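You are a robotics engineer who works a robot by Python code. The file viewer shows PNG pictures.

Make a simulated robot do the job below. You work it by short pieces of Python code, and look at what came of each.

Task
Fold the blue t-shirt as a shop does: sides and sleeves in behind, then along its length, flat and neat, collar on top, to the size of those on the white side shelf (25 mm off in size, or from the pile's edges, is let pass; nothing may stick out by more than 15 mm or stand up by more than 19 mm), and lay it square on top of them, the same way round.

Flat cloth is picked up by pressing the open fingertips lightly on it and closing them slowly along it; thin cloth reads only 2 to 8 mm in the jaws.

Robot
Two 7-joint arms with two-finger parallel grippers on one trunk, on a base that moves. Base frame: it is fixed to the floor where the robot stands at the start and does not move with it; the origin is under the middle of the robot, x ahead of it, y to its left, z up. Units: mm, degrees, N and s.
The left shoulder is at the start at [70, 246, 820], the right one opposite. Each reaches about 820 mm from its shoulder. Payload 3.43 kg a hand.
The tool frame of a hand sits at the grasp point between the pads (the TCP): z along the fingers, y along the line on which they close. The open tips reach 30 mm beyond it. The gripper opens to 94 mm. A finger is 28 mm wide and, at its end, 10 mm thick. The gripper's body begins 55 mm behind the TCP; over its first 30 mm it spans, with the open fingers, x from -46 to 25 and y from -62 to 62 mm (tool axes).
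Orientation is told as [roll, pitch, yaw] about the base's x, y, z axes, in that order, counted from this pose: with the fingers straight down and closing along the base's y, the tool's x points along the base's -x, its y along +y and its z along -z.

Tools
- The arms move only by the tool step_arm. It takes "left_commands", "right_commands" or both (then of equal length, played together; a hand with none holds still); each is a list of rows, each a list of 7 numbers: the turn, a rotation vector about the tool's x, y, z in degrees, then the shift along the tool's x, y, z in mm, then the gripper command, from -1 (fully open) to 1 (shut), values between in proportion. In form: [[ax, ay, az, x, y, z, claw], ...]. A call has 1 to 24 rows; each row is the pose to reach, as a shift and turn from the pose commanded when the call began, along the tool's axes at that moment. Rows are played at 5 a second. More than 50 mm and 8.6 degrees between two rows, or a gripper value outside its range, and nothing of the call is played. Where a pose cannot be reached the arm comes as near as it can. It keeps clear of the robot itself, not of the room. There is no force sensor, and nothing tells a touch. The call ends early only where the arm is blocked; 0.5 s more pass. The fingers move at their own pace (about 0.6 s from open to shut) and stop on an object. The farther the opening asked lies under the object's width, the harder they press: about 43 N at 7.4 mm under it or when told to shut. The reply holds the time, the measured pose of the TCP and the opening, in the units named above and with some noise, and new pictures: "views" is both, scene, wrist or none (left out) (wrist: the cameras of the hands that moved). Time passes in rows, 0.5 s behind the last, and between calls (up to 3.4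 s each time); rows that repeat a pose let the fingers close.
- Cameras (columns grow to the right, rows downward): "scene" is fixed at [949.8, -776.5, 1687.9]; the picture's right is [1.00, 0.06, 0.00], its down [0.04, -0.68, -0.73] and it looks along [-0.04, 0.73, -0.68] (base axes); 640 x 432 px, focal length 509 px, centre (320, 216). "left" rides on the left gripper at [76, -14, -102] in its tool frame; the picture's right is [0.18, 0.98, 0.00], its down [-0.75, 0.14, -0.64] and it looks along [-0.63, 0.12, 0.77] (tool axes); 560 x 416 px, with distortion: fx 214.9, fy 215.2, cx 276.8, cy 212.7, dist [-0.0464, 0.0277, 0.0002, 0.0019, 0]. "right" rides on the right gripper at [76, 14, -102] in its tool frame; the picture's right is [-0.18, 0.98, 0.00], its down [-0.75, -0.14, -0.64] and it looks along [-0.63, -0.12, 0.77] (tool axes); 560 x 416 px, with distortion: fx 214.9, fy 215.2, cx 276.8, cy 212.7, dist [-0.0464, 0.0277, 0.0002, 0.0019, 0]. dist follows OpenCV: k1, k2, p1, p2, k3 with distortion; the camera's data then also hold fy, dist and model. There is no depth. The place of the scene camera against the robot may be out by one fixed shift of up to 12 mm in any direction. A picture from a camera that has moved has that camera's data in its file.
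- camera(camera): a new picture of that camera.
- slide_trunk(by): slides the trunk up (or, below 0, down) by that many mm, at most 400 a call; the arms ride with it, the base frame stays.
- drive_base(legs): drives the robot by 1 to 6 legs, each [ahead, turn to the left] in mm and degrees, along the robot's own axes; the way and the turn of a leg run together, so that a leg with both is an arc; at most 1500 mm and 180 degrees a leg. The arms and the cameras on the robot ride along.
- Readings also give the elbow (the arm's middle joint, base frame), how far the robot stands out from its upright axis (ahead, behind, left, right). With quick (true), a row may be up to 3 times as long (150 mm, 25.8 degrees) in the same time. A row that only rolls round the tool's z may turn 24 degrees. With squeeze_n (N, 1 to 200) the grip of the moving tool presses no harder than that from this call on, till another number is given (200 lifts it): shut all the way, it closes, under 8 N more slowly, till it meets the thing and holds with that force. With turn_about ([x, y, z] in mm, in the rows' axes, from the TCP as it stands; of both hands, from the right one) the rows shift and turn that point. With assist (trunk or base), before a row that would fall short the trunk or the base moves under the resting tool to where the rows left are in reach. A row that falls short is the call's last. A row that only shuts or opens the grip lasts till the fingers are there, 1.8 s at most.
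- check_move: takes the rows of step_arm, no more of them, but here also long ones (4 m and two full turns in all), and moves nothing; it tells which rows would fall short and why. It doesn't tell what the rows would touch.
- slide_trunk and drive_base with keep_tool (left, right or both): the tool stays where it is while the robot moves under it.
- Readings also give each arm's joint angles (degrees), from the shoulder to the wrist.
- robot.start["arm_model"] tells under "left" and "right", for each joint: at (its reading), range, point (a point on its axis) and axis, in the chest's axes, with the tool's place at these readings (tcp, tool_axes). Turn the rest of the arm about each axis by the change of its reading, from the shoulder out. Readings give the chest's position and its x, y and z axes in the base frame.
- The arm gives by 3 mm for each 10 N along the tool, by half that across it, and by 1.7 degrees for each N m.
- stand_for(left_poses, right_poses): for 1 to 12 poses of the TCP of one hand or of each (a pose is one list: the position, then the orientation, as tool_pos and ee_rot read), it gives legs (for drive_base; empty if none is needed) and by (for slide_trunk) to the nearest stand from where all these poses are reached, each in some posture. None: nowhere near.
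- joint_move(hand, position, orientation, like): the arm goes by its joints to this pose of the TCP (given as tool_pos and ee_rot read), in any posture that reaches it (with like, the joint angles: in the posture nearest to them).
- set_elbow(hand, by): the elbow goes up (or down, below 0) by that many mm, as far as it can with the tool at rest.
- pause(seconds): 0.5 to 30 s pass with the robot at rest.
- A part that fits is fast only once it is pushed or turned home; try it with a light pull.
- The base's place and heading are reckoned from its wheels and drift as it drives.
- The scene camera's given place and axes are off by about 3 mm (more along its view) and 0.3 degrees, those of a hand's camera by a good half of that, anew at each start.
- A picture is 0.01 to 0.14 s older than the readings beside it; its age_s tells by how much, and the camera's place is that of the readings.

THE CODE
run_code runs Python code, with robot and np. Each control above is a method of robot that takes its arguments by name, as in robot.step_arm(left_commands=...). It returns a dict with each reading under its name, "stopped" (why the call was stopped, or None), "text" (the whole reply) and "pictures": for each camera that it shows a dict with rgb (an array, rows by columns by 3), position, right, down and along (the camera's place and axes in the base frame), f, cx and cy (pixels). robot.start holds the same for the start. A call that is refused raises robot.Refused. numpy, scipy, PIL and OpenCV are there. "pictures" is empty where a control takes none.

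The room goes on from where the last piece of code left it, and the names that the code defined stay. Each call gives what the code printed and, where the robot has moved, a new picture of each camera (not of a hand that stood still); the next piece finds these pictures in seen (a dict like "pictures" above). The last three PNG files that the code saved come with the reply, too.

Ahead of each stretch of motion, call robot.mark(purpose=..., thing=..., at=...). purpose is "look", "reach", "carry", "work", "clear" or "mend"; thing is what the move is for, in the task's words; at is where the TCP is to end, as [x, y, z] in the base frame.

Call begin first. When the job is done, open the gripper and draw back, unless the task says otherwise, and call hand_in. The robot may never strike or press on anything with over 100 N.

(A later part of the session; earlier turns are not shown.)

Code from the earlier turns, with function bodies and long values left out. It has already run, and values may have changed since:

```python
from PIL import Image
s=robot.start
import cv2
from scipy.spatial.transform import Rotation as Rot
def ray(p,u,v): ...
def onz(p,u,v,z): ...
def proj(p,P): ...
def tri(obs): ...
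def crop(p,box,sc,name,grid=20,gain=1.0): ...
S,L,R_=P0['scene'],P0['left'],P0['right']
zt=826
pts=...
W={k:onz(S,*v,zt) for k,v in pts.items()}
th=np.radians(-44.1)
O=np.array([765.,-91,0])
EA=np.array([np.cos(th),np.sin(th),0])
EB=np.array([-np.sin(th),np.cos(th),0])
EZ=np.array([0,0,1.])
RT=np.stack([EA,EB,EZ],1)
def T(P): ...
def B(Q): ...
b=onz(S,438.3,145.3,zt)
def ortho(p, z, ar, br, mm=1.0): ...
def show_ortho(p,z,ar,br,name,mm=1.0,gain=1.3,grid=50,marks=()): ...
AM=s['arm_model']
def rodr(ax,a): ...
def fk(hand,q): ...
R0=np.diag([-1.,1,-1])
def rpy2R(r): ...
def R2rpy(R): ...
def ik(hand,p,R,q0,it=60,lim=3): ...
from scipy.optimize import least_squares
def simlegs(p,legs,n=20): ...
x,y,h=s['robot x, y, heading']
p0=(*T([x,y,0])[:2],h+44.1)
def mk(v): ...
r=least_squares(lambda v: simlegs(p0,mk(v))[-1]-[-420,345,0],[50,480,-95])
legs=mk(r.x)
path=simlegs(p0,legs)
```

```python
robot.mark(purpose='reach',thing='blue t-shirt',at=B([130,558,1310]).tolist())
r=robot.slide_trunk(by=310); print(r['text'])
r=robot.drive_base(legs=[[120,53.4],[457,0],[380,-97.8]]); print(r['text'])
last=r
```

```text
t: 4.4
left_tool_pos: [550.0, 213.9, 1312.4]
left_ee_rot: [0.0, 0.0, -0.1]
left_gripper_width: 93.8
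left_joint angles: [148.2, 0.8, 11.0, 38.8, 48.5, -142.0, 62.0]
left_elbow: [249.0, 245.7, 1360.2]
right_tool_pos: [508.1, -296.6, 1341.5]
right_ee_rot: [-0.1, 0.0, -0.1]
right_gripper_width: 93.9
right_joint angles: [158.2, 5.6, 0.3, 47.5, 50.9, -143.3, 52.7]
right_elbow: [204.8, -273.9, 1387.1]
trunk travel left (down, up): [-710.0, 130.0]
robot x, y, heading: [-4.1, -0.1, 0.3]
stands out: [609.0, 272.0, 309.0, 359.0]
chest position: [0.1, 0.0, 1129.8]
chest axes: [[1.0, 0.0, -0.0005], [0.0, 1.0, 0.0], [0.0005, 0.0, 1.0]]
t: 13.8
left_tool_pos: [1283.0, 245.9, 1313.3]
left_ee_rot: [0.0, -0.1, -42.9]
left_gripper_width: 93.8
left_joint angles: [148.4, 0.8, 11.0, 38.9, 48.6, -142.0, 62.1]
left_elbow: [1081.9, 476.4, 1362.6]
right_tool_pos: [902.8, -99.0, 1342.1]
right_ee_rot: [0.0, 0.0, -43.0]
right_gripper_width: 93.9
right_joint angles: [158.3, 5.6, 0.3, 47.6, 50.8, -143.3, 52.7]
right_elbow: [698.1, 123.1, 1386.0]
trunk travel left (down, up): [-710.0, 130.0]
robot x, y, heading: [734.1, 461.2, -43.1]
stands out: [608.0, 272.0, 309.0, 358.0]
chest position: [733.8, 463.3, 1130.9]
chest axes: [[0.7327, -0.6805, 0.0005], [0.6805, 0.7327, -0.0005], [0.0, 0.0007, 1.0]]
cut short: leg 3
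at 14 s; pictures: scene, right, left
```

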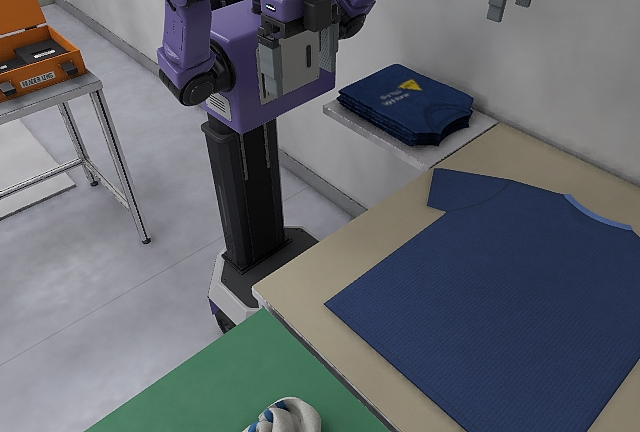

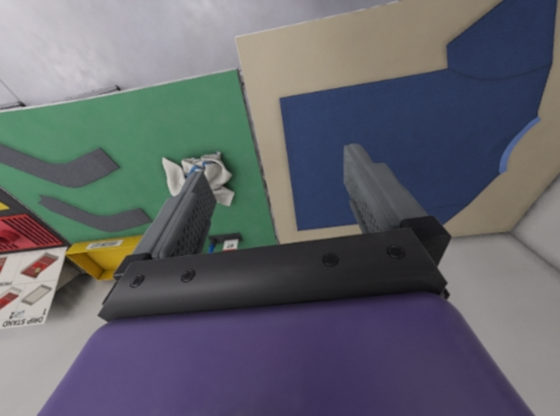

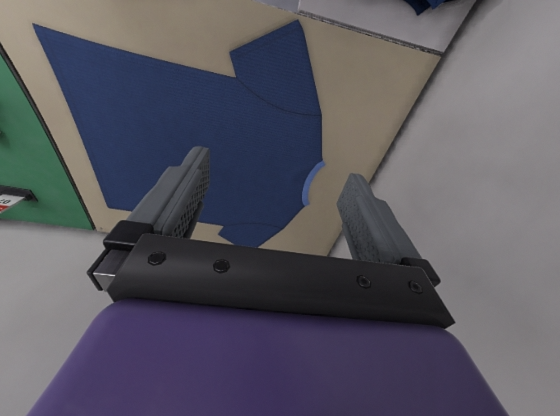

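```python
print(last['stopped'], T([*last['robot x, y, heading'][:2],0]))
P1={k:dict(v) for k,v in seen.items()}
S1,L1,R1=P1['scene'],P1['left'],P1['right']
show_ortho(L1,zt,(-150,900),(-100,1050),'a.png')
show_ortho(R1,zt,(-150,900),(-100,1050),'b.png')
crop(S1,(140,0,400,340),4,'c.png',gain=1.6)
```

```text
None [-406.47314888  375.04563621    0.        ]
at 14 s; pictures: a.png, b.png, c.png
```

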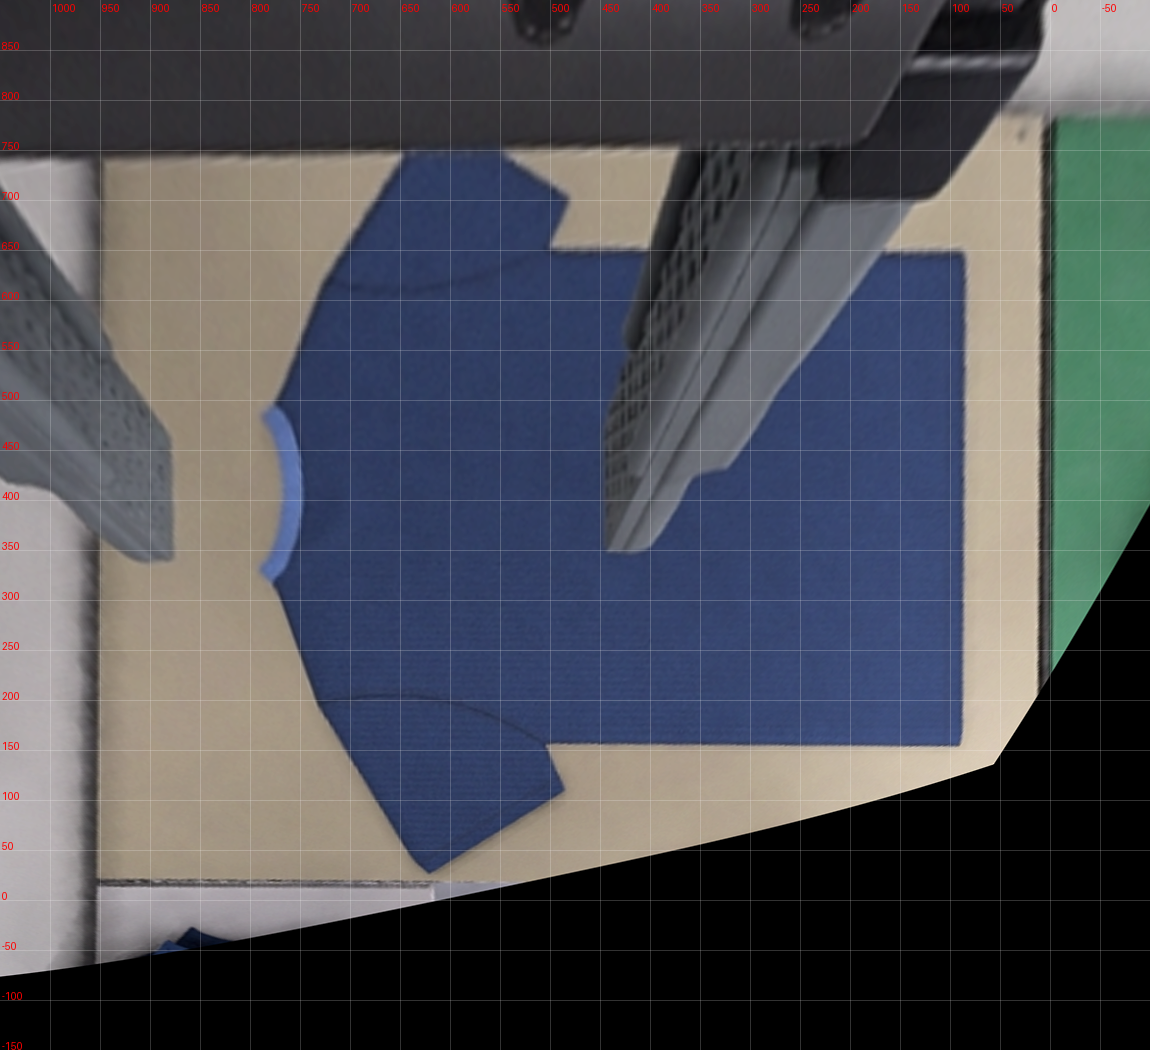

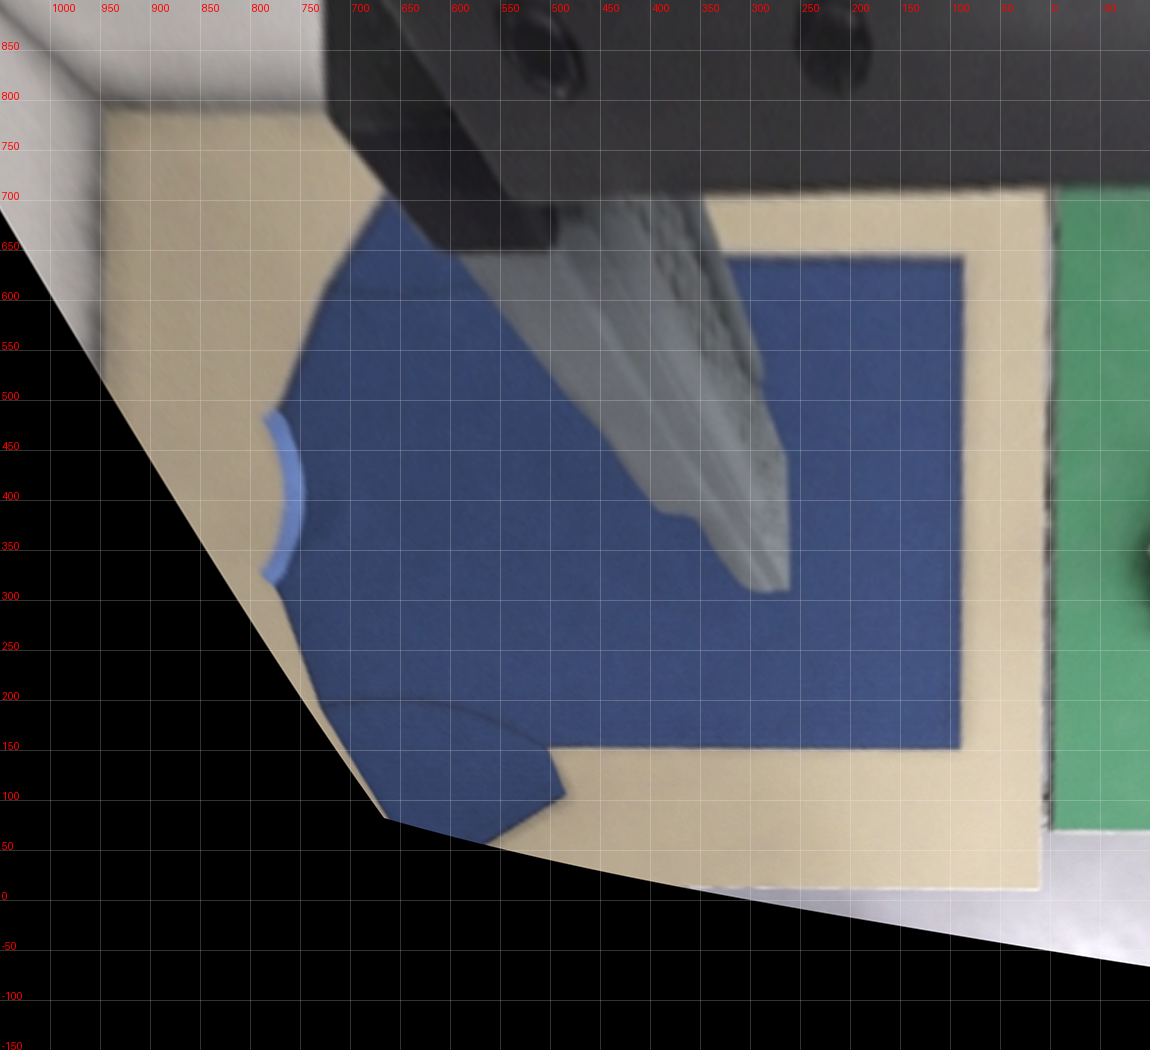

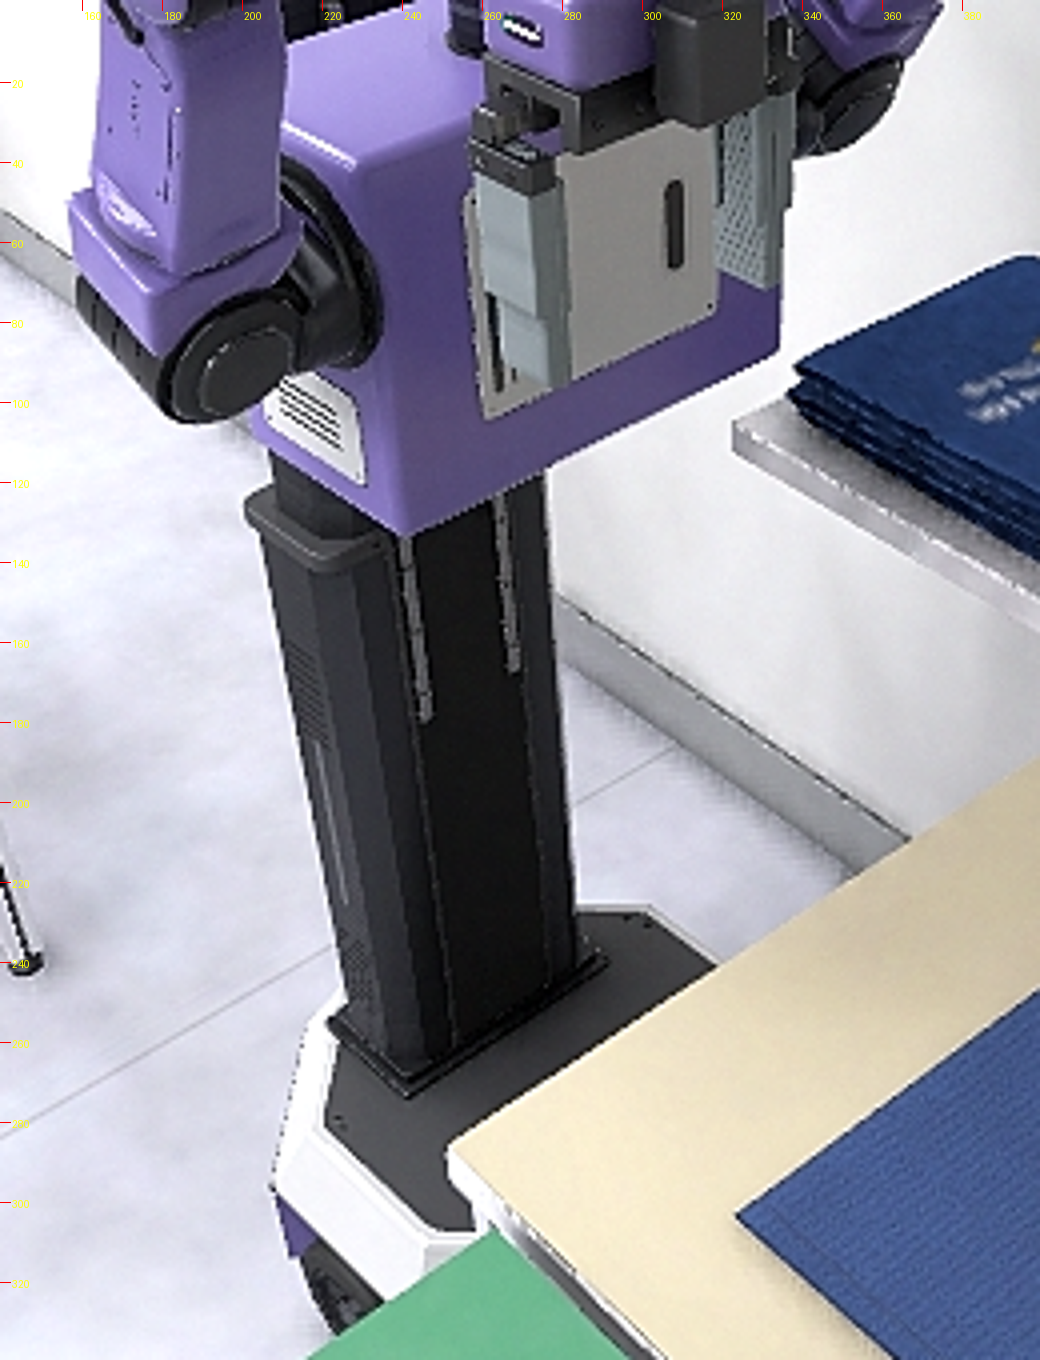

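```python
def bluemask(rgb):
    f=cv2.GaussianBlur(rgb.astype(np.float32),(0,0),0.6); return (f[...,2]-f[...,0])/(f.sum(2)+20)
def edgefit(p,z,A,Bq,half=14,n=30):
    # fit the cloth/table edge near segment A-B (table coords); returns point, direction
    A=np.array(A,float);Bq=np.array(Bq,float);d=(Bq-A)/np.linalg.norm(Bq-A);nn=np.array([-d[1],d[0]])
    g=p['rgb'][...,0].astype(np.float32); out=[]
    ss=np.arange(-half,half+.1,.5)
    for t in np.linspace(.12,.88,n):
        c=A+(Bq-A)*t; Q=np.c_[c+ss[:,None]*nn,np.full(len(ss),z)]
        uv=proj(p,B(Q)).astype(np.float32)
        if uv.min()<1 or uv[:,0].max()>g.shape[1]-2 or uv[:,1].max()>g.shape[0]-2: continue
        v=cv2.remap(g,uv[None,:,0],uv[None,:,1],cv2.INTER_LINEAR)[0]
        a,b=v[:8].mean(),v[-8:].mean()
        if abs(a-b)<40: continue
        w=np.clip((v-b)/(a-b),0,1); out.append(c+nn*(-half+(w.sum()-.5)*.5))
    out=np.array(out); m=out.mean(0); u=np.linalg.svd(out-m)[2][0]
    return m,u
def inter(l1,l2):
    t=np.linalg.solve(np.array([l1[1],-l2[1]]).T,l2[0]-l1[0]); return l1[0]+t[0]*l1[1]
res={}
for nm,p,off in(('L',L1,(0,0)),('R',R1,(-3,0)),('S',S1,(-19,-3))):
    o=np.array(off); E=lambda A,Bq: edgefit(p,826,np.array(A)+o,np.array(Bq)+o)
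    hem=E((155,90),(500,87)); side=E((155,90),(156,504)); und=E((156,504),(110,486)); cuff=E((110,486),(26,622) if nm!='R' else (60,565)); top=E((40,640) if nm!='R' else (95,670),(195,733)); sh=E((195,733),(310,775))
    far=E((650,90),(650,160)) if nm=='L' else (E((648,90),(648,320)) if nm=='R' else E((657,240),(657,430)))
    res[nm]=dict(hemN=inter(hem,side),pit=inter(side,und),slvB=inter(und,cuff),slvT=inter(cuff,top),shld=inter(top,sh),far=far[0])
    print(nm,{k:v.round(1) for k,v in res[nm].items()})
```

```text
L {'hemN': array([153.5,  87.6]), 'pit': array([156.5, 505.3]), 'slvB': array([108.9, 483.5]), 'slvT': array([ 20.3, 627.4]), 'shld': array([194.5, 732.8]), 'far': array([649.3, 125. ])}
code10:17: RuntimeWarning: Mean of empty slice.
  out=np.array(out); m=out.mean(0); u=np.linalg.svd(out-m)[2][0]
numpy/_core/_methods.py:144: RuntimeWarning: invalid value encountered in scalar divide
  ret = ret.dtype.type(ret / rcount)
Traceback (most recent call last):
  File "code10", line 24, in <module>
    hem=E((155,90),(500,87)); side=E((155,90),(156,504)); und=E((156,504),(110,486)); cuff=E((110,486),(26,622) if nm!='R' else (60,565)); top=E((40,640) if nm!='R' else (95,670),(195,733)); sh=E((195,733),(310,775))
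                                                                                                                                               ~^^^^^^^^^^^^^^^^^^^^^^^^^^^^^^^^^^^^^^^^^^^^^
  File "code10", line 23, in <lambda>
    o=np.array(off); E=lambda A,Bq: edgefit(p,826,np.array(A)+o,np.array(Bq)+o)
                                    ~~~~~~~^^^^^^^^^^^^^^^^^^^^^^^^^^^^^^^^^^^^
  File "code10", line 17, in edgefit
    out=np.array(out); m=out.mean(0); u=np.linalg.svd(out-m)[2][0]
                                        ~~~~~~~~~~~~~^^^^^^^
numpy.linalg.LinAlgError: 1-dimensional array given. Array must be at least two-dimensional
at 14 s; pictures: none, as the robot has not moved
```

```python
for nm,p,off in(('R',R1,(-3,0)),('S',S1,(-19,-3))):
    o=np.array(off); E=lambda A,Bq: edgefit(p,826,np.array(A)+o,np.array(Bq)+o)
    hem=E((155,90),(500,87)); side=E((155,90),(156,504)); und=E((156,504),(110,486)); cuff=E((110,486),(26,622) if nm!='R' else (70,550))
    far=E((648,90),(648,320)) if nm=='R' else E((657,240),(657,430))
    res[nm]=dict(hemN=inter(hem,side),pit=inter(side,und),slvB=inter(und,cuff),far=far[0])
    if nm=='S':
        top=E((40,640),(195,733)); sh=E((195,733),(310,775)); res[nm].update(slvT=inter(cuff,top),shld=inter(top,sh))
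    print(nm,{k:v.round(1) for k,v in res[nm].items()})
# reference points (now-frame) and scene pixels
ref=[];px=[]
for k in('hemN','pit','slvB','slvT','shld'):
    v=res['L'][k] if k not in res['R'] else (res['L'][k]+res['R'][k])/2
    ref.append([*v,826]); px.append(proj(S1,B([*res['S'][k],826]))[0])
ref+= [[11,10,825],[20,953,825],[486,789,826],[328,791,826]]; px+=[(252,287.8),(500,122.5),(631,224.7),(566.5,193.5)]
ref=np.array(ref);px=np.array(px); farpx=proj(S1,B([*res['S']['far'],826]))[0]
def adj(p,v):
    q=dict(p); Rr=Rot.from_rotvec(np.radians(v[3:6])).as_matrix()
    q['position']=np.array(p['position'])+v[:3]
    for k in('right','down','along'): q[k]=Rr@np.array(p[k])
    return q
def f(v):
    q=adj(S1,v); e=np.array([T(onz(q,*u,r[2]))[:2]-r[:2] for u,r in zip(px,ref)]).ravel()
    return np.r_[e/2,(T(onz(q,*farpx,826))[0]-647.5)/1.5,v[3]/.3,v[4]/.3]
o=least_squares(f,np.zeros(6)); SV=o.x; print(SV.round(2),(f(SV)*2).round(1))
SC=adj(S1,SV)
# chest
cp=np.array(last['chest position']);ca=np.array(last['chest axes'])
def g(v): return (proj(SC,[cp+v[0]*ca[0]-v[1]*ca[1]+v[2]*ca[2],cp+v[0]*ca[0]+v[1]*ca[1]+v[2]*ca[2]])-[[241,133],[334,87]]).ravel()
o=least_squares(g,[100,150,-150]);print('chest',o.x,o.fun)
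def g(v): return (proj(SC,[cp+v[0]*ca[0]-v[1]*ca[1]+v[2]*ca[2],cp+v[0]*ca[0]+v[1]*ca[1]+v[2]*ca[2]])-[[241.5,273],[291,239]]).ravel()
o=least_squares(g,[-100,150,-900]);print('col',o.x,o.fun)
```

```text
R {'hemN': array([150.3,  88.9]), 'pit': array([152.8, 503. ]), 'slvB': array([105.7, 481.6]), 'far': array([645.1, 205. ])}
S {'hemN': array([134.6,  82.7]), 'pit': array([136.5, 504. ]), 'slvB': array([ 88.3, 483. ]), 'far': array([638.4, 329.5]), 'slvT': array([-3.000e-01,  6.275e+02]), 'shld': array([174. , 734.6])}
[  6.87   1.26 -11.24   0.05  -0.03  -0.55] [-3.3  0.1 -0.3  0.7 -0.9  2.  -0.2  1.1 -1.1 -0.1  3.6 -1.6  3.2  1.
  0.6  1.4 -3.7 -4.7  1.5  0.3 -0.2]
chest [ 128.40753755  161.62550133 -152.68049038] [ 0.05278107  0.1060585  -0.05984728 -0.1202574 ]
col [ -40.61218923  119.92960571 -846.3535754 ] [-0.12602537 -0.18656032  0.13453856  0.19916281]
at 14 s; pictures: none, as the robot has not moved
```

```python
b=onz(SC,438.3,145.3,826); print(T(b))
zz=np.arange(850,900,.5); e=[np.linalg.norm(proj(SC,[b[0],b[1],z])[0]-[440.8,133.2]) for z in zz]; zp=zz[np.argmin(e)]; print('pile top',zp)
for k,v in {'foldN':(337.7,91.2),'foldF':(397,62),'shF':(473.7,97.8),'shN':(415.3,132.8),'colN':(440.8,133.2),'colF':(470.5,113)}.items(): print(k,T(onz(SC,*v,zp)).round(0))
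for k in('shelfA','shelfB','shelfC'): print(k,T(onz(SC,*pts[k],826)).round(0))
# average several scene pictures for less grain
ims=[robot.camera(camera='scene')['pictures']['scene']['rgb'].astype(float) for _ in range(4)]
SC['rgb']=np.mean(ims,0).astype(np.uint8)
show_ortho(SC,zp,(-480,40),(560,1020),'a.png',mm=.5,gain=2.0,grid=25)
```

```text
[-31.89495247 718.67254465 826.        ]
pile top 867.5
foldN [-398.  673.  868.]
foldF [-400.  962.  868.]
shF [-80. 951. 868.]
shN [-82. 668. 868.]
colN [-31. 719. 868.]
colF [-36. 870. 868.]
shelfA [-422.  627.  826.]
shelfB [ 10. 608. 826.]
shelfC [ 15. 959. 826.]
at 14 s; pictures: a.png
```

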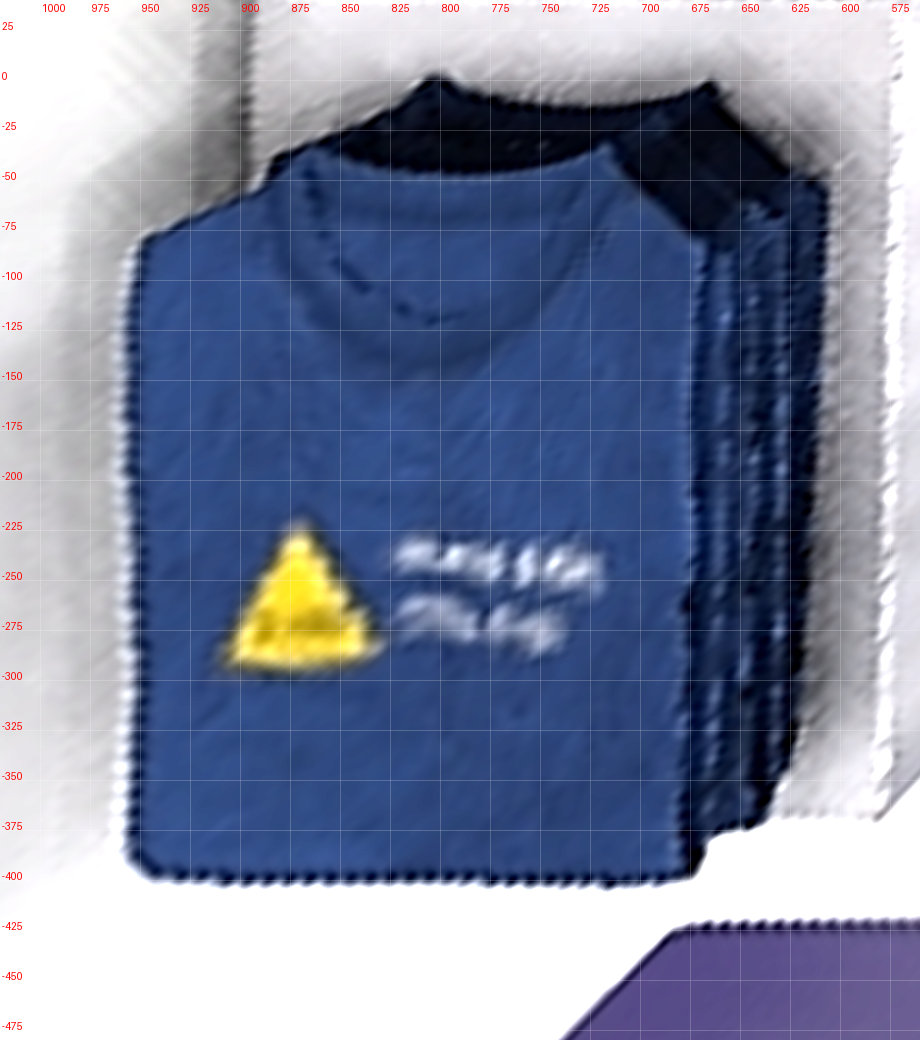

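```python
from scipy.spatial.transform import Slerp
def ori(psi,tilt=(0,0,0)):
    return Rot.from_rotvec(np.radians(tilt)).as_matrix()@Rot.from_euler('z',psi,degrees=True).as_matrix()@R0
def pose(tip,psi,w,tilt=(0,0,0)): return (np.array(tip,float),ori(psi,tilt),float(w))
def tcp_base(ps): return B(ps[0]-30*ps[1][:,2]),RT@ps[1]
def meas(r,h):
    Rt=RT.T@rpy2R(r[h+'_ee_rot']); return (T(r[h+'_tool_pos'])+30*Rt[:,2],Rt,r[h+'_gripper_width'])
def avgread(n=5):
    rs=[robot.camera(camera='scene') for _ in range(n)]
    out=dict(rs[-1])
    for k in out:
        if k.endswith('tool_pos') or k.endswith('width'): out[k]=np.mean([x[k] for x in rs],0)
    return out
CMD={}
def sync(keepw=True,n=5):
    global last
    last=avgread(n)
    for h in('left','right'):
        m=meas(last,h); CMD[h]=(m[0],m[1],CMD[h][2] if (keepw and h in CMD) else m[2])
def lerp(p,q,t):
    dR=Rot.from_matrix(q[1]@p[1].T).as_rotvec()
    return (p[0]+(q[0]-p[0])*t,Rot.from_rotvec(dR*t).as_matrix()@p[1],p[2]+(q[2]-p[2])*t)
def ease(n,k=.5):
    t=np.arange(1,n+1)/n; return (1-k)*t+k*(3*t*t-2*t**3)
def line(p,q,n,k=.5): return [lerp(p,q,t) for t in ease(n,k)]
def rows(h,ps):
    p0,Rb=tcp_base(CMD[h]); out=[]
    for x in ps:
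        p,R=tcp_base(x)
        out.append([*np.degrees(Rot.from_matrix(Rb.T@R).as_rotvec()),*(Rb.T@(p-p0)),float(np.clip(1-2*x[2]/94,-1,1))])
    return [[float(v) for v in r] for r in out]
def status(r=None):
    r=r or last
    for h in('left','right'):
        m=meas(r,h); print(h,'tip',m[0].round(1),'cmd',CMD[h][0].round(1),'w',round(float(m[2]),1),'zdir',m[1][:,2].round(2),'q',np.round(r[h+'_joint angles']).astype(int).tolist(),'elbow',T(r[h+'_elbow']).round(0))
    x,y,hd=r['robot x, y, heading']; print('base',T([x,y,0])[:2].round(0),round(hd+44.1,1),'chest z',r['chest position'][2],'t',r['t'],'stopped',r['stopped'])
def chk(Lp=None,Rp=None):
    kw={}
    if Lp: kw['left_commands']=rows('left',Lp)
    if Rp: kw['right_commands']=rows('right',Rp)
    t=robot.check_move(**kw)['text']; print('\n'.join(l for l in t.split('\n') if not any(l.startswith(k) for k in('t:','left_','right_','trunk tr','robot x','stands','chest'))))
def go(Lp=None,Rp=None,show=True,**kw):
    global last
    if Lp: kw['left_commands']=rows('left',Lp)
    if Rp: kw['right_commands']=rows('right',Rp)
    last=robot.step_arm(**kw)
    if Lp: CMD['left']=Lp[-1]
    if Rp: CMD['right']=Rp[-1]
    extra=[l for l in last['text'].split('\n') if not any(l.startswith(k) for k in('t:','left_','right_','trunk tr','robot x','stands','chest'))]
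    if extra: print('NOTE',extra)
    if show: status()
    return last
def mark(purpose,ps,thing='blue t-shirt'): robot.mark(purpose=purpose,thing=thing,at=[round(float(v),1) for v in tcp_base(ps)[0]])
def simarm(h,ps,stand,q0,verbose=True):
    a,b,hd,z=stand; Rz=Rot.from_euler('z',hd,degrees=True).as_matrix(); c=np.array([a,b,z]); q=np.array(q0,float); out=[]
    for x in ps:
        q,e,pt=ik(h,Rz.T@(x[0]-30*x[1][:,2]-c),Rz.T@x[1],q); out.append((q,e,pt@Rz.T+c))
        if verbose: print(h[0],x[0].round(0),q.round(0),round(e,1),'elb',(Rz@pt[3]+c).round(0))
    return out
sync(False); status()
Lp=line(CMD['left'],pose([55,619,1010],90,40),16); Rp=line(CMD['right'],pose([178,108,1010],-90,40),16)
chk(Lp,Rp)
st=(-406,375,1,1130)
o=simarm('left',Lp[3::4]+[pose([55,619,826],90,40),pose([-145,619,900],90,0)],st,last['left_joint angles'])
o=simarm('right',Rp[3::4]+[pose([178,108,826],-90,40),pose([-20,108,870],-90,0)],st,last['right_joint angles'])
```

```text
Traceback (most recent call last):
  File "code13", line 61, in <module>
    sync(False); status()
    ~~~~^^^^^^^
  File "code13", line 20, in sync
    m=meas(last,h); CMD[h]=(m[0],m[1],CMD[h][2] if (keepw and h in CMD) else m[2])
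  File "code13", line 8, in meas
    Rt=RT.T@rpy2R(r[h+'_ee_rot']); return (T(r[h+'_tool_pos'])+30*Rt[:,2],Rt,r[h+'_gripper_width'])
                  ~^^^^^^^^^^^^^
KeyError: 'left_ee_rot'
at 14 s; pictures: none, as the robot has not moved
```

```python
print(last.keys(), last['text'])
last=r if 'left_ee_rot' in r else None
print(last['t'])
def sync(keepw=True,hands=('left','right')):
    for h in hands:
        m=meas(last,h); CMD[h]=(m[0],m[1],CMD[h][2] if (keepw and h in CMD) else m[2])
sync(False); status()
Lp=line(CMD['left'],pose([55,619,1010],90,40),16); Rp=line(CMD['right'],pose([178,108,1010],-90,40),16)
chk(Lp,Rp)
st=(-406,375,1,1130)
o=simarm('left',Lp[3::4]+[pose([55,619,826],90,40),pose([-145,619,900],90,0)],st,last['left_joint angles'])
o=simarm('right',Rp[3::4]+[pose([178,108,826],-90,40),pose([-20,108,870],-90,0)],st,last['right_joint angles'])
```

```text
dict_keys(['stopped', 'text', 'taken', 'pictures']) taken
13.8
left tip [ 137.6  602.4 1283.3] cmd [ 137.6  602.4 1283.3] w 93.8 zdir [ 0.  0. -1.] q [148, 1, 11, 39, 49, -142, 62] elbow [-167.  628. 1363.]
right tip [ 104.5   90.2 1312.1] cmd [ 104.5   90.2 1312.1] w 93.9 zdir [ 0.  0. -1.] q [158, 6, 0, 48, 51, -143, 53] elbow [-197.  107. 1386.]
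base [-406.  375.] 1.0 chest z 1130.9 t 13.8 stopped None
every row is in reach
l [ 121.  606. 1228.] [ 159.    0.    5.   64.   37. -116.   61.] 0.1 elb [-210.  623. 1390.]
l [  96.  611. 1147.] [165.  -5.  -2.  86.  34. -94.  72.] 0.0 elb [-238.  600. 1401.]
l [  72.  616. 1066.] [166. -11.  -6. 102.  36. -77.  84.] 0.0 elb [-241.  570. 1398.]
l [  55.  619. 1010.] [164. -16.  -7. 110.  39. -67.  93.] 0.1 elb [-232.  550. 1390.]
l [ 55. 619. 826.] [138. -13.  -6. 111.  37. -35.  78.] 0.0 elb [-129.  562. 1321.]
l [-145.  619.  900.] [167.  -8.   1. 141.  24. -43.  91.] 52.2 elb [-246.  582. 1403.]
r [ 119.   94. 1251.] [ 160.    2.   -5.   62.   42. -122.   55.] 0.0 elb [-206.  119. 1392.]
r [ 141.   99. 1161.] [ 157.   -4.  -11.   73.   39. -102.   68.] 0.0 elb [-191.  145. 1385.]
r [ 163.  104. 1071.] [149.  -9. -15.  79.  41. -87.  84.] 0.0 elb [-159.  169. 1361.]
r [ 178.  108. 1010.] [141. -11. -18.  79.  44. -79.  97.] 0.1 elb [-132.  182. 1335.]
r [178. 108. 826.] [122. -11. -17.  80.  42. -55.  86.] 0.0 elb [ -74.  180. 1256.]
r [-20. 108. 870.] [154. -13. -10. 131.  43. -33.  65.] 0.0 elb [-182.  194. 1371.]
at 14 s; pictures: scene
```

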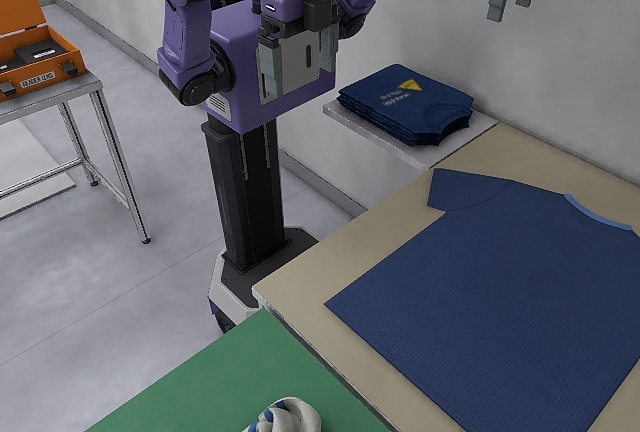

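```python
mark('reach',pose([55,619,826],90,40))
go(Lp,Rp)
```

```text
NOTE ["left joints allow a turn about the tool's z of: [360.0, -30.0]", "right joints allow a turn about the tool's z of: [60.0, -330.0]"]
left tip [  55.1  618.8 1009.6] cmd [  55.  619. 1010.] w 39.6 zdir [-0. -0. -1.] q [164, -12, -4, 110, 33, -65, 97] elbow [-236.  572. 1396.]
right tip [ 179.5  109.1 1009.4] cmd [ 178.  108. 1010.] w 40.2 zdir [-0.01 -0.   -1.  ] q [141, -11, -18, 78, 44, -80, 97] elbow [-133.  180. 1334.]
base [-407.  375.] 1.0 chest z 1130.2 t 17.7 stopped None
at 18 s; pictures: scene, right, left
```

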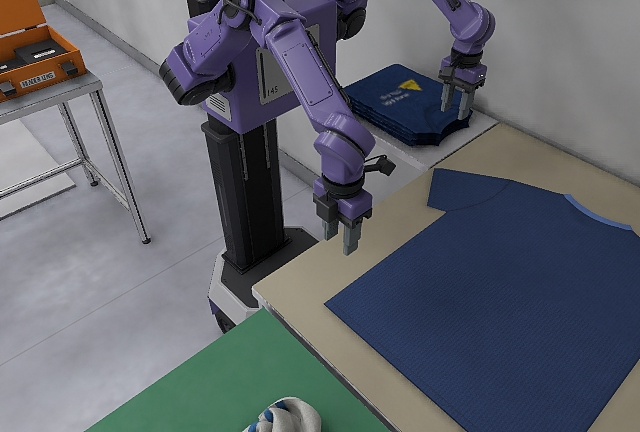

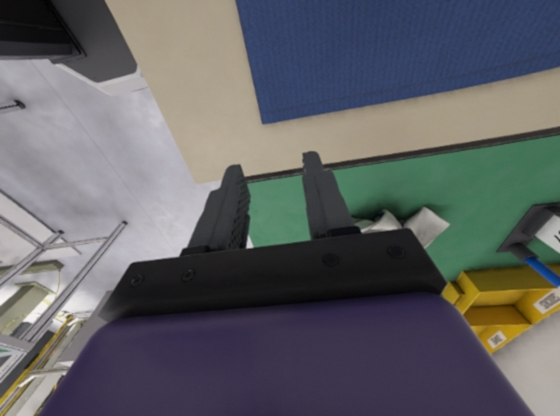

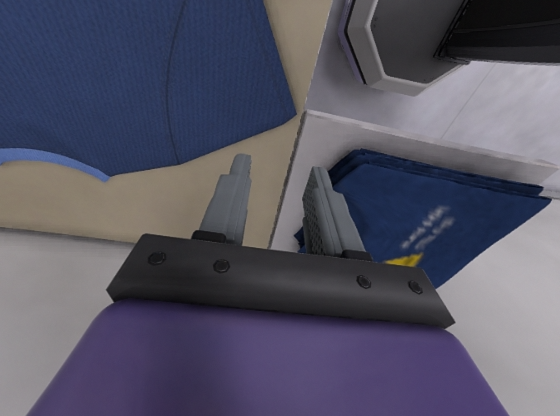

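```python
P2={k:dict(v) for k,v in seen.items()}; L2,R2=P2['left'],P2['right']
def scene(p=None,n=0):
    p=p or seen['scene']; q=adj(p,SV)
    if n: q['rgb']=np.mean([robot.camera(camera='scene')['pictures']['scene']['rgb'].astype(float) for _ in range(n)],0).astype(np.uint8)
    return q
for z in(823,826,829):
    print(z,'hem',inter(edgefit(R2,z,(152,88),(400,87)),edgefit(R2,z,(152,88),(153,200))).round(1),
      inter(edgefit(L1,z,(155,90),(500,87)),edgefit(L1,z,(155,90),(156,504))).round(1),inter(edgefit(R1,z,(152,90),(500,87)),edgefit(R1,z,(152,90),(153,504))).round(1),
      'shld',inter(edgefit(L2,z,(40,640),(195,733)),edgefit(L2,z,(195,733),(310,775))).round(1),
      'tip',inter(edgefit(L2,z,(40,640),(195,733)),edgefit(L2,z,(26,620),(70,545))).round(1))
crop(L2,(280,90,560,310),5,'a.png',gain=1.8)
show_ortho(L2,880,(-480,40),(560,1020),'b.png',mm=.5,gain=2.0,grid=25)
show_ortho(SC,880,(-480,40),(560,1020),'c.png',mm=.5,gain=2.0,grid=25)
```

```text
823 hem [151.1  90.2] [154.1  85.3] [150.8  88.8] shld [193.1 732.8] tip [ 18.3 627.1]
826 hem [151.5  90.9] [153.5  87.6] [150.3  88.9] shld [191.7 730.9] tip [ 18.7 626.4]
829 hem [151.8  91.7] [153.1  89.9] [149.7  89. ] shld [190.2 729. ] tip [ 19.2 625.6]
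at 18 s; pictures: a.png, b.png, c.png
```

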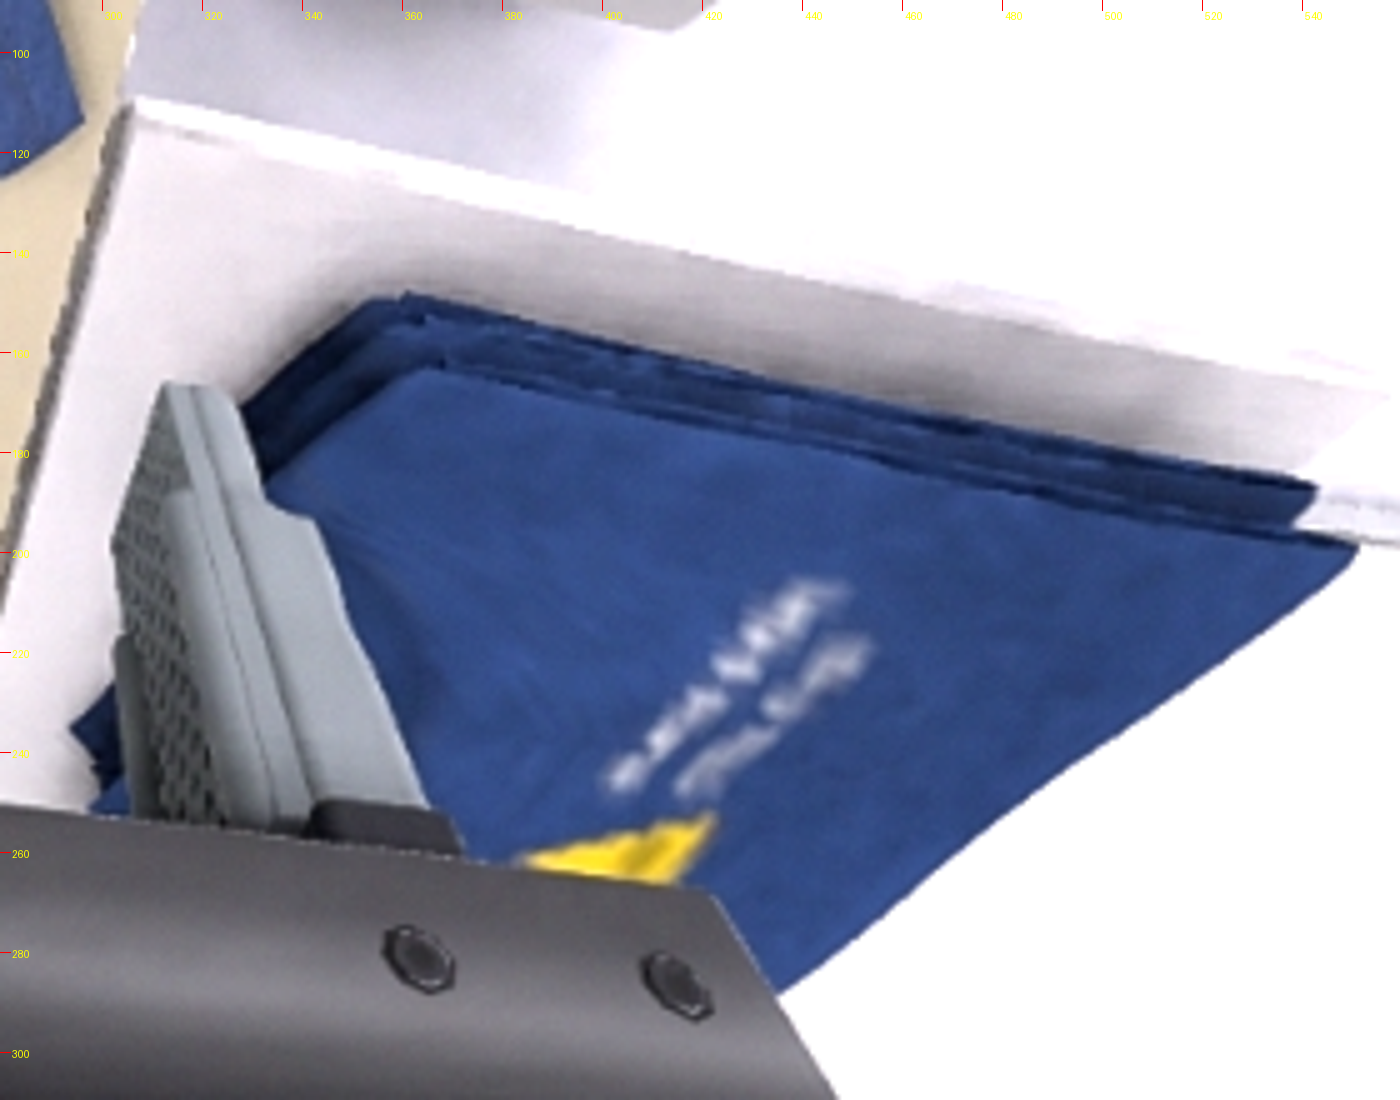

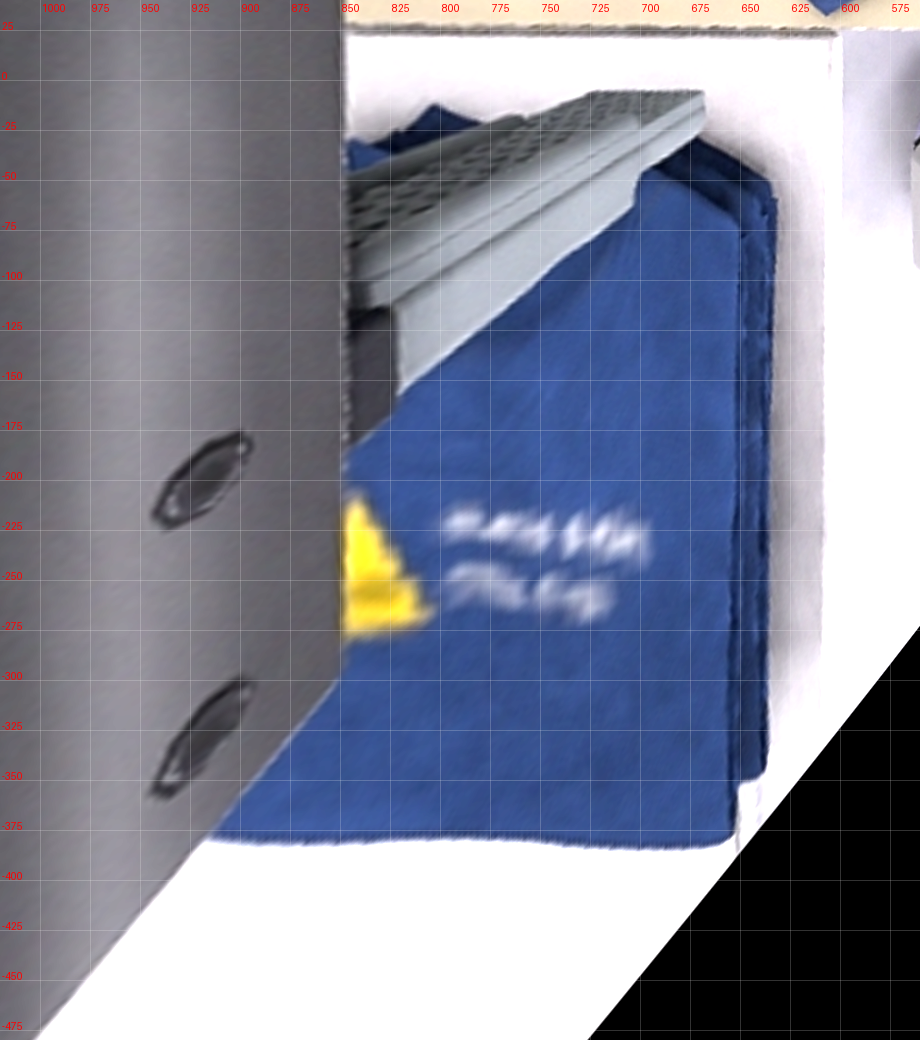

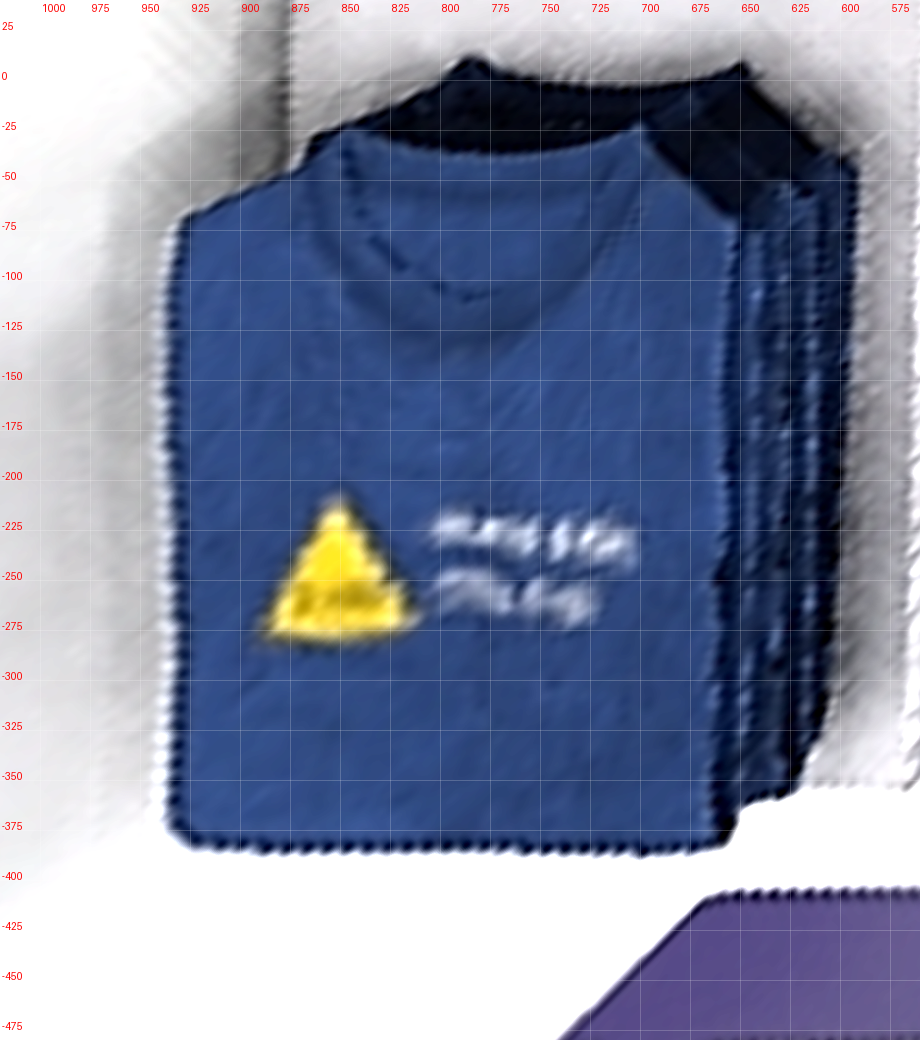

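```python
Lp=line(CMD['left'],pose([52,619,827],90,44),9,1); Rp=line(CMD['right'],pose([178,107,827],-90,40),9,1)
go(Lp,Rp)
```

```text
NOTE ["left joints allow a turn about the tool's z of: [340.0, -40.0]", "right joints allow a turn about the tool's z of: [90.0, -310.0]"]
left tip [ 50.9 617.4 827.8] cmd [ 52. 619. 827.] w 43.8 zdir [-0. -0. -1.] q [139, -11, -3, 111, 30, -34, 84] elbow [-133.  580. 1325.]
right tip [177.9 109.  826.5] cmd [178. 107. 827.] w 40.2 zdir [-0.01 -0.   -1.  ] q [121, -11, -18, 79, 43, -55, 85] elbow [ -76.  185. 1255.]
base [-407.  375.] 1.0 chest z 1130.2 t 20.2 stopped None
at 20 s; pictures: scene, right, left
```

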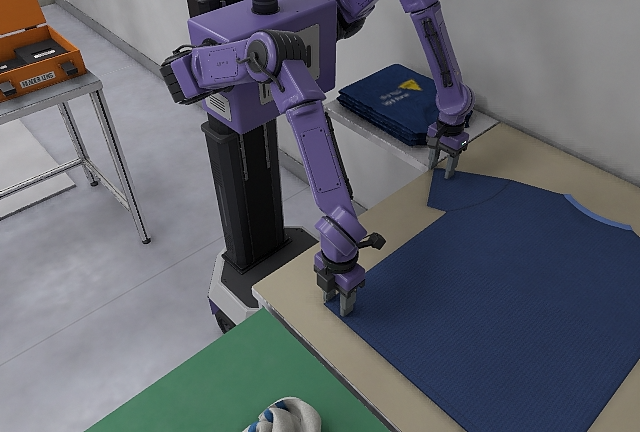

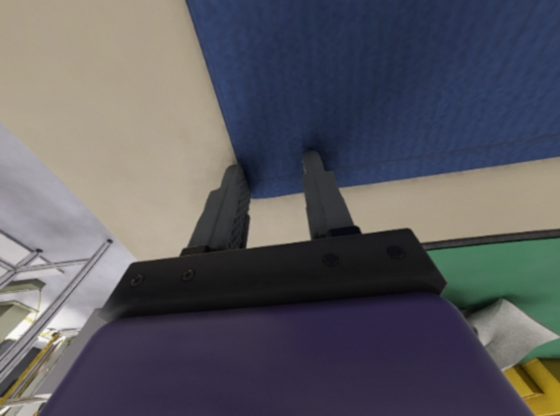

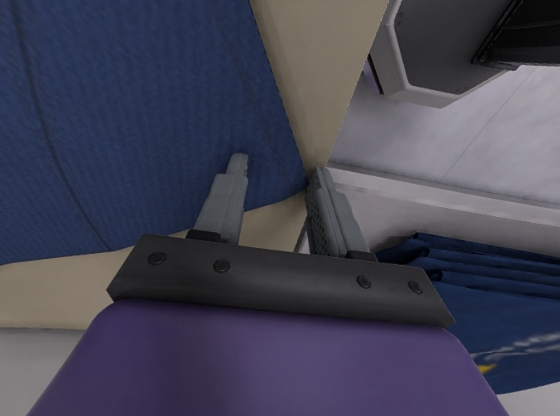

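```python
P3={k:dict(v) for k,v in seen.items()}; L3,R3=P3['left'],P3['right']
for z in(818,821,824,827,830):
    h3=edgefit(R3,z,(225,90),(380,89),half=10); h2=edgefit(R2,z,(225,90),(380,89),half=10)
    t3=edgefit(L3,z,(100,678),(185,728),half=10); t2=edgefit(L2,z,(100,678),(185,728),half=10)
    n=np.array([-t2[1][1],t2[1][0]])
    print(z,h3[0].round(1),h2[0].round(1),round(float((t3[0]-t2[0])@n),1))
crop(R3,(180,110,380,260),5,'a.png',gain=2); crop(L3,(180,110,380,260),5,'b.png',gain=2)
```

```text
818 [300.4  84.7] [302.5  88.4] 1.6
Traceback (most recent call last):
  File "code18", line 5, in <module>
    t3=edgefit(L3,z,(100,678),(185,728),half=10); t2=edgefit(L2,z,(100,678),(185,728),half=10)
  File "code10", line 17, in edgefit
    out=np.array(out); m=out.mean(0); u=np.linalg.svd(out-m)[2][0]
                                        ~~~~~~~~~~~~~^^^^^^^
numpy.linalg.LinAlgError: 1-dimensional array given. Array must be at least two-dimensional
at 20 s; pictures: none, as the robot has not moved
```

```python
for z in(818,821,824,827,830):
    h3=edgefit(R3,z,(225,90),(380,89),half=10); h2=edgefit(R2,z,(225,90),(380,89),half=10)
    print(z,h3[0].round(1),h2[0].round(1))
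crop(R3,(180,110,380,260),5,'a.png',gain=2); crop(L3,(180,110,380,260),5,'b.png',gain=2)
```

```text
818 [300.4  84.7] [302.5  88.4]
821 [300.4  86.5] [302.5  89.1]
824 [298.4  88.4] [302.5  89.9]
827 [298.4  90.3] [302.5  90.7]
830 [296.4  92.2] [302.5  91.5]
at 20 s; pictures: a.png, b.png
```

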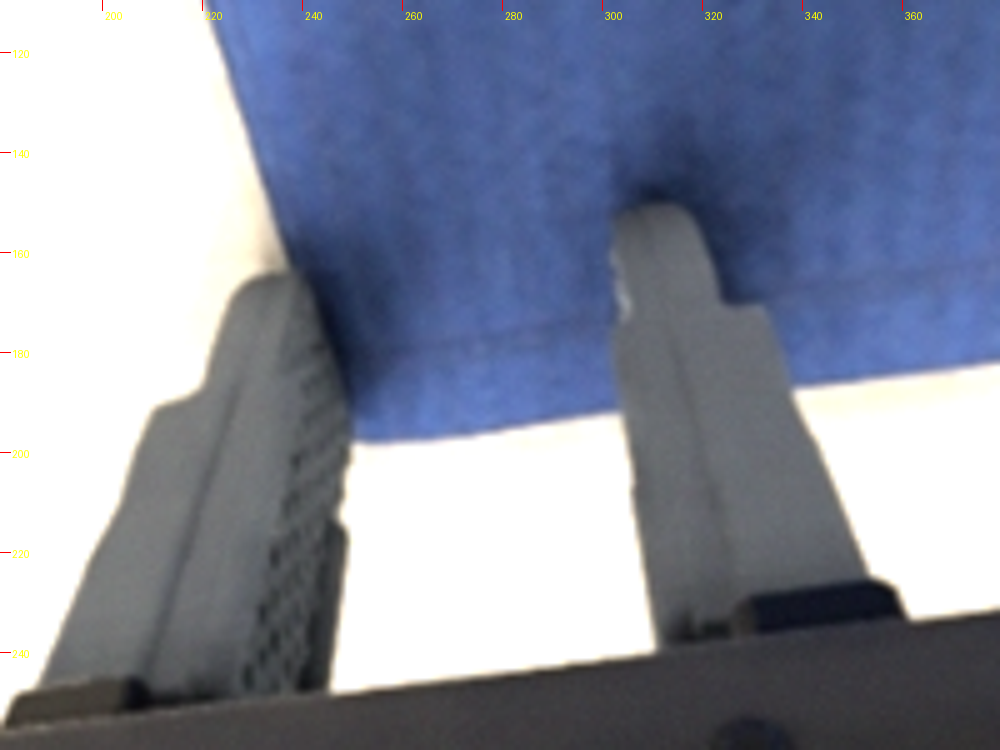

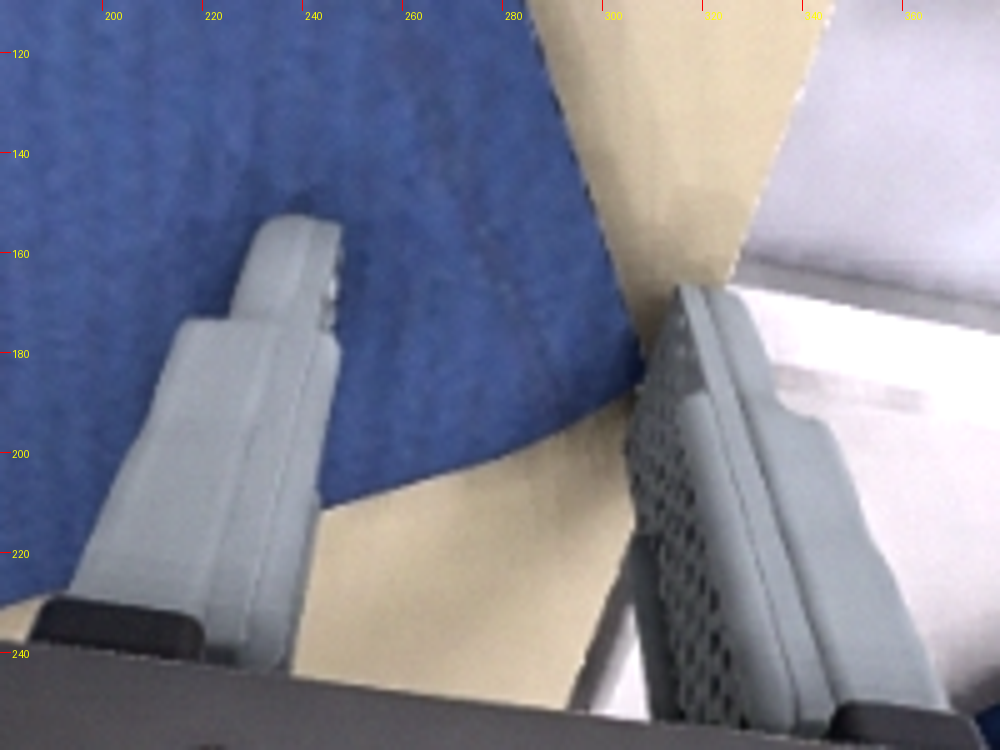

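```python
Lp=line(CMD['left'],pose([52,620,821],90,44),2,0); Rp=line(CMD['right'],pose([178,107,821],-90,40),2,0)
go(Lp,Rp)
```

```text
NOTE ["left joints allow a turn about the tool's z of: [330.0, -40.0]", "right joints allow a turn about the tool's z of: [90.0, -310.0]"]
left tip [ 51.1 618.6 821.5] cmd [ 52. 620. 821.] w 43.8 zdir [ 0. -0. -1.] q [138, -10, -3, 111, 30, -33, 83] elbow [-131.  580. 1323.]
right tip [178.5 106.4 823.4] cmd [178. 107. 821.] w 40.2 zdir [-0.  0. -1.] q [121, -10, -18, 79, 43, -55, 85] elbow [ -72.  182. 1252.]
base [-406.  375.] 1.0 chest z 1131.3 t 21.2 stopped None
at 21 s; pictures: scene, right, left
```

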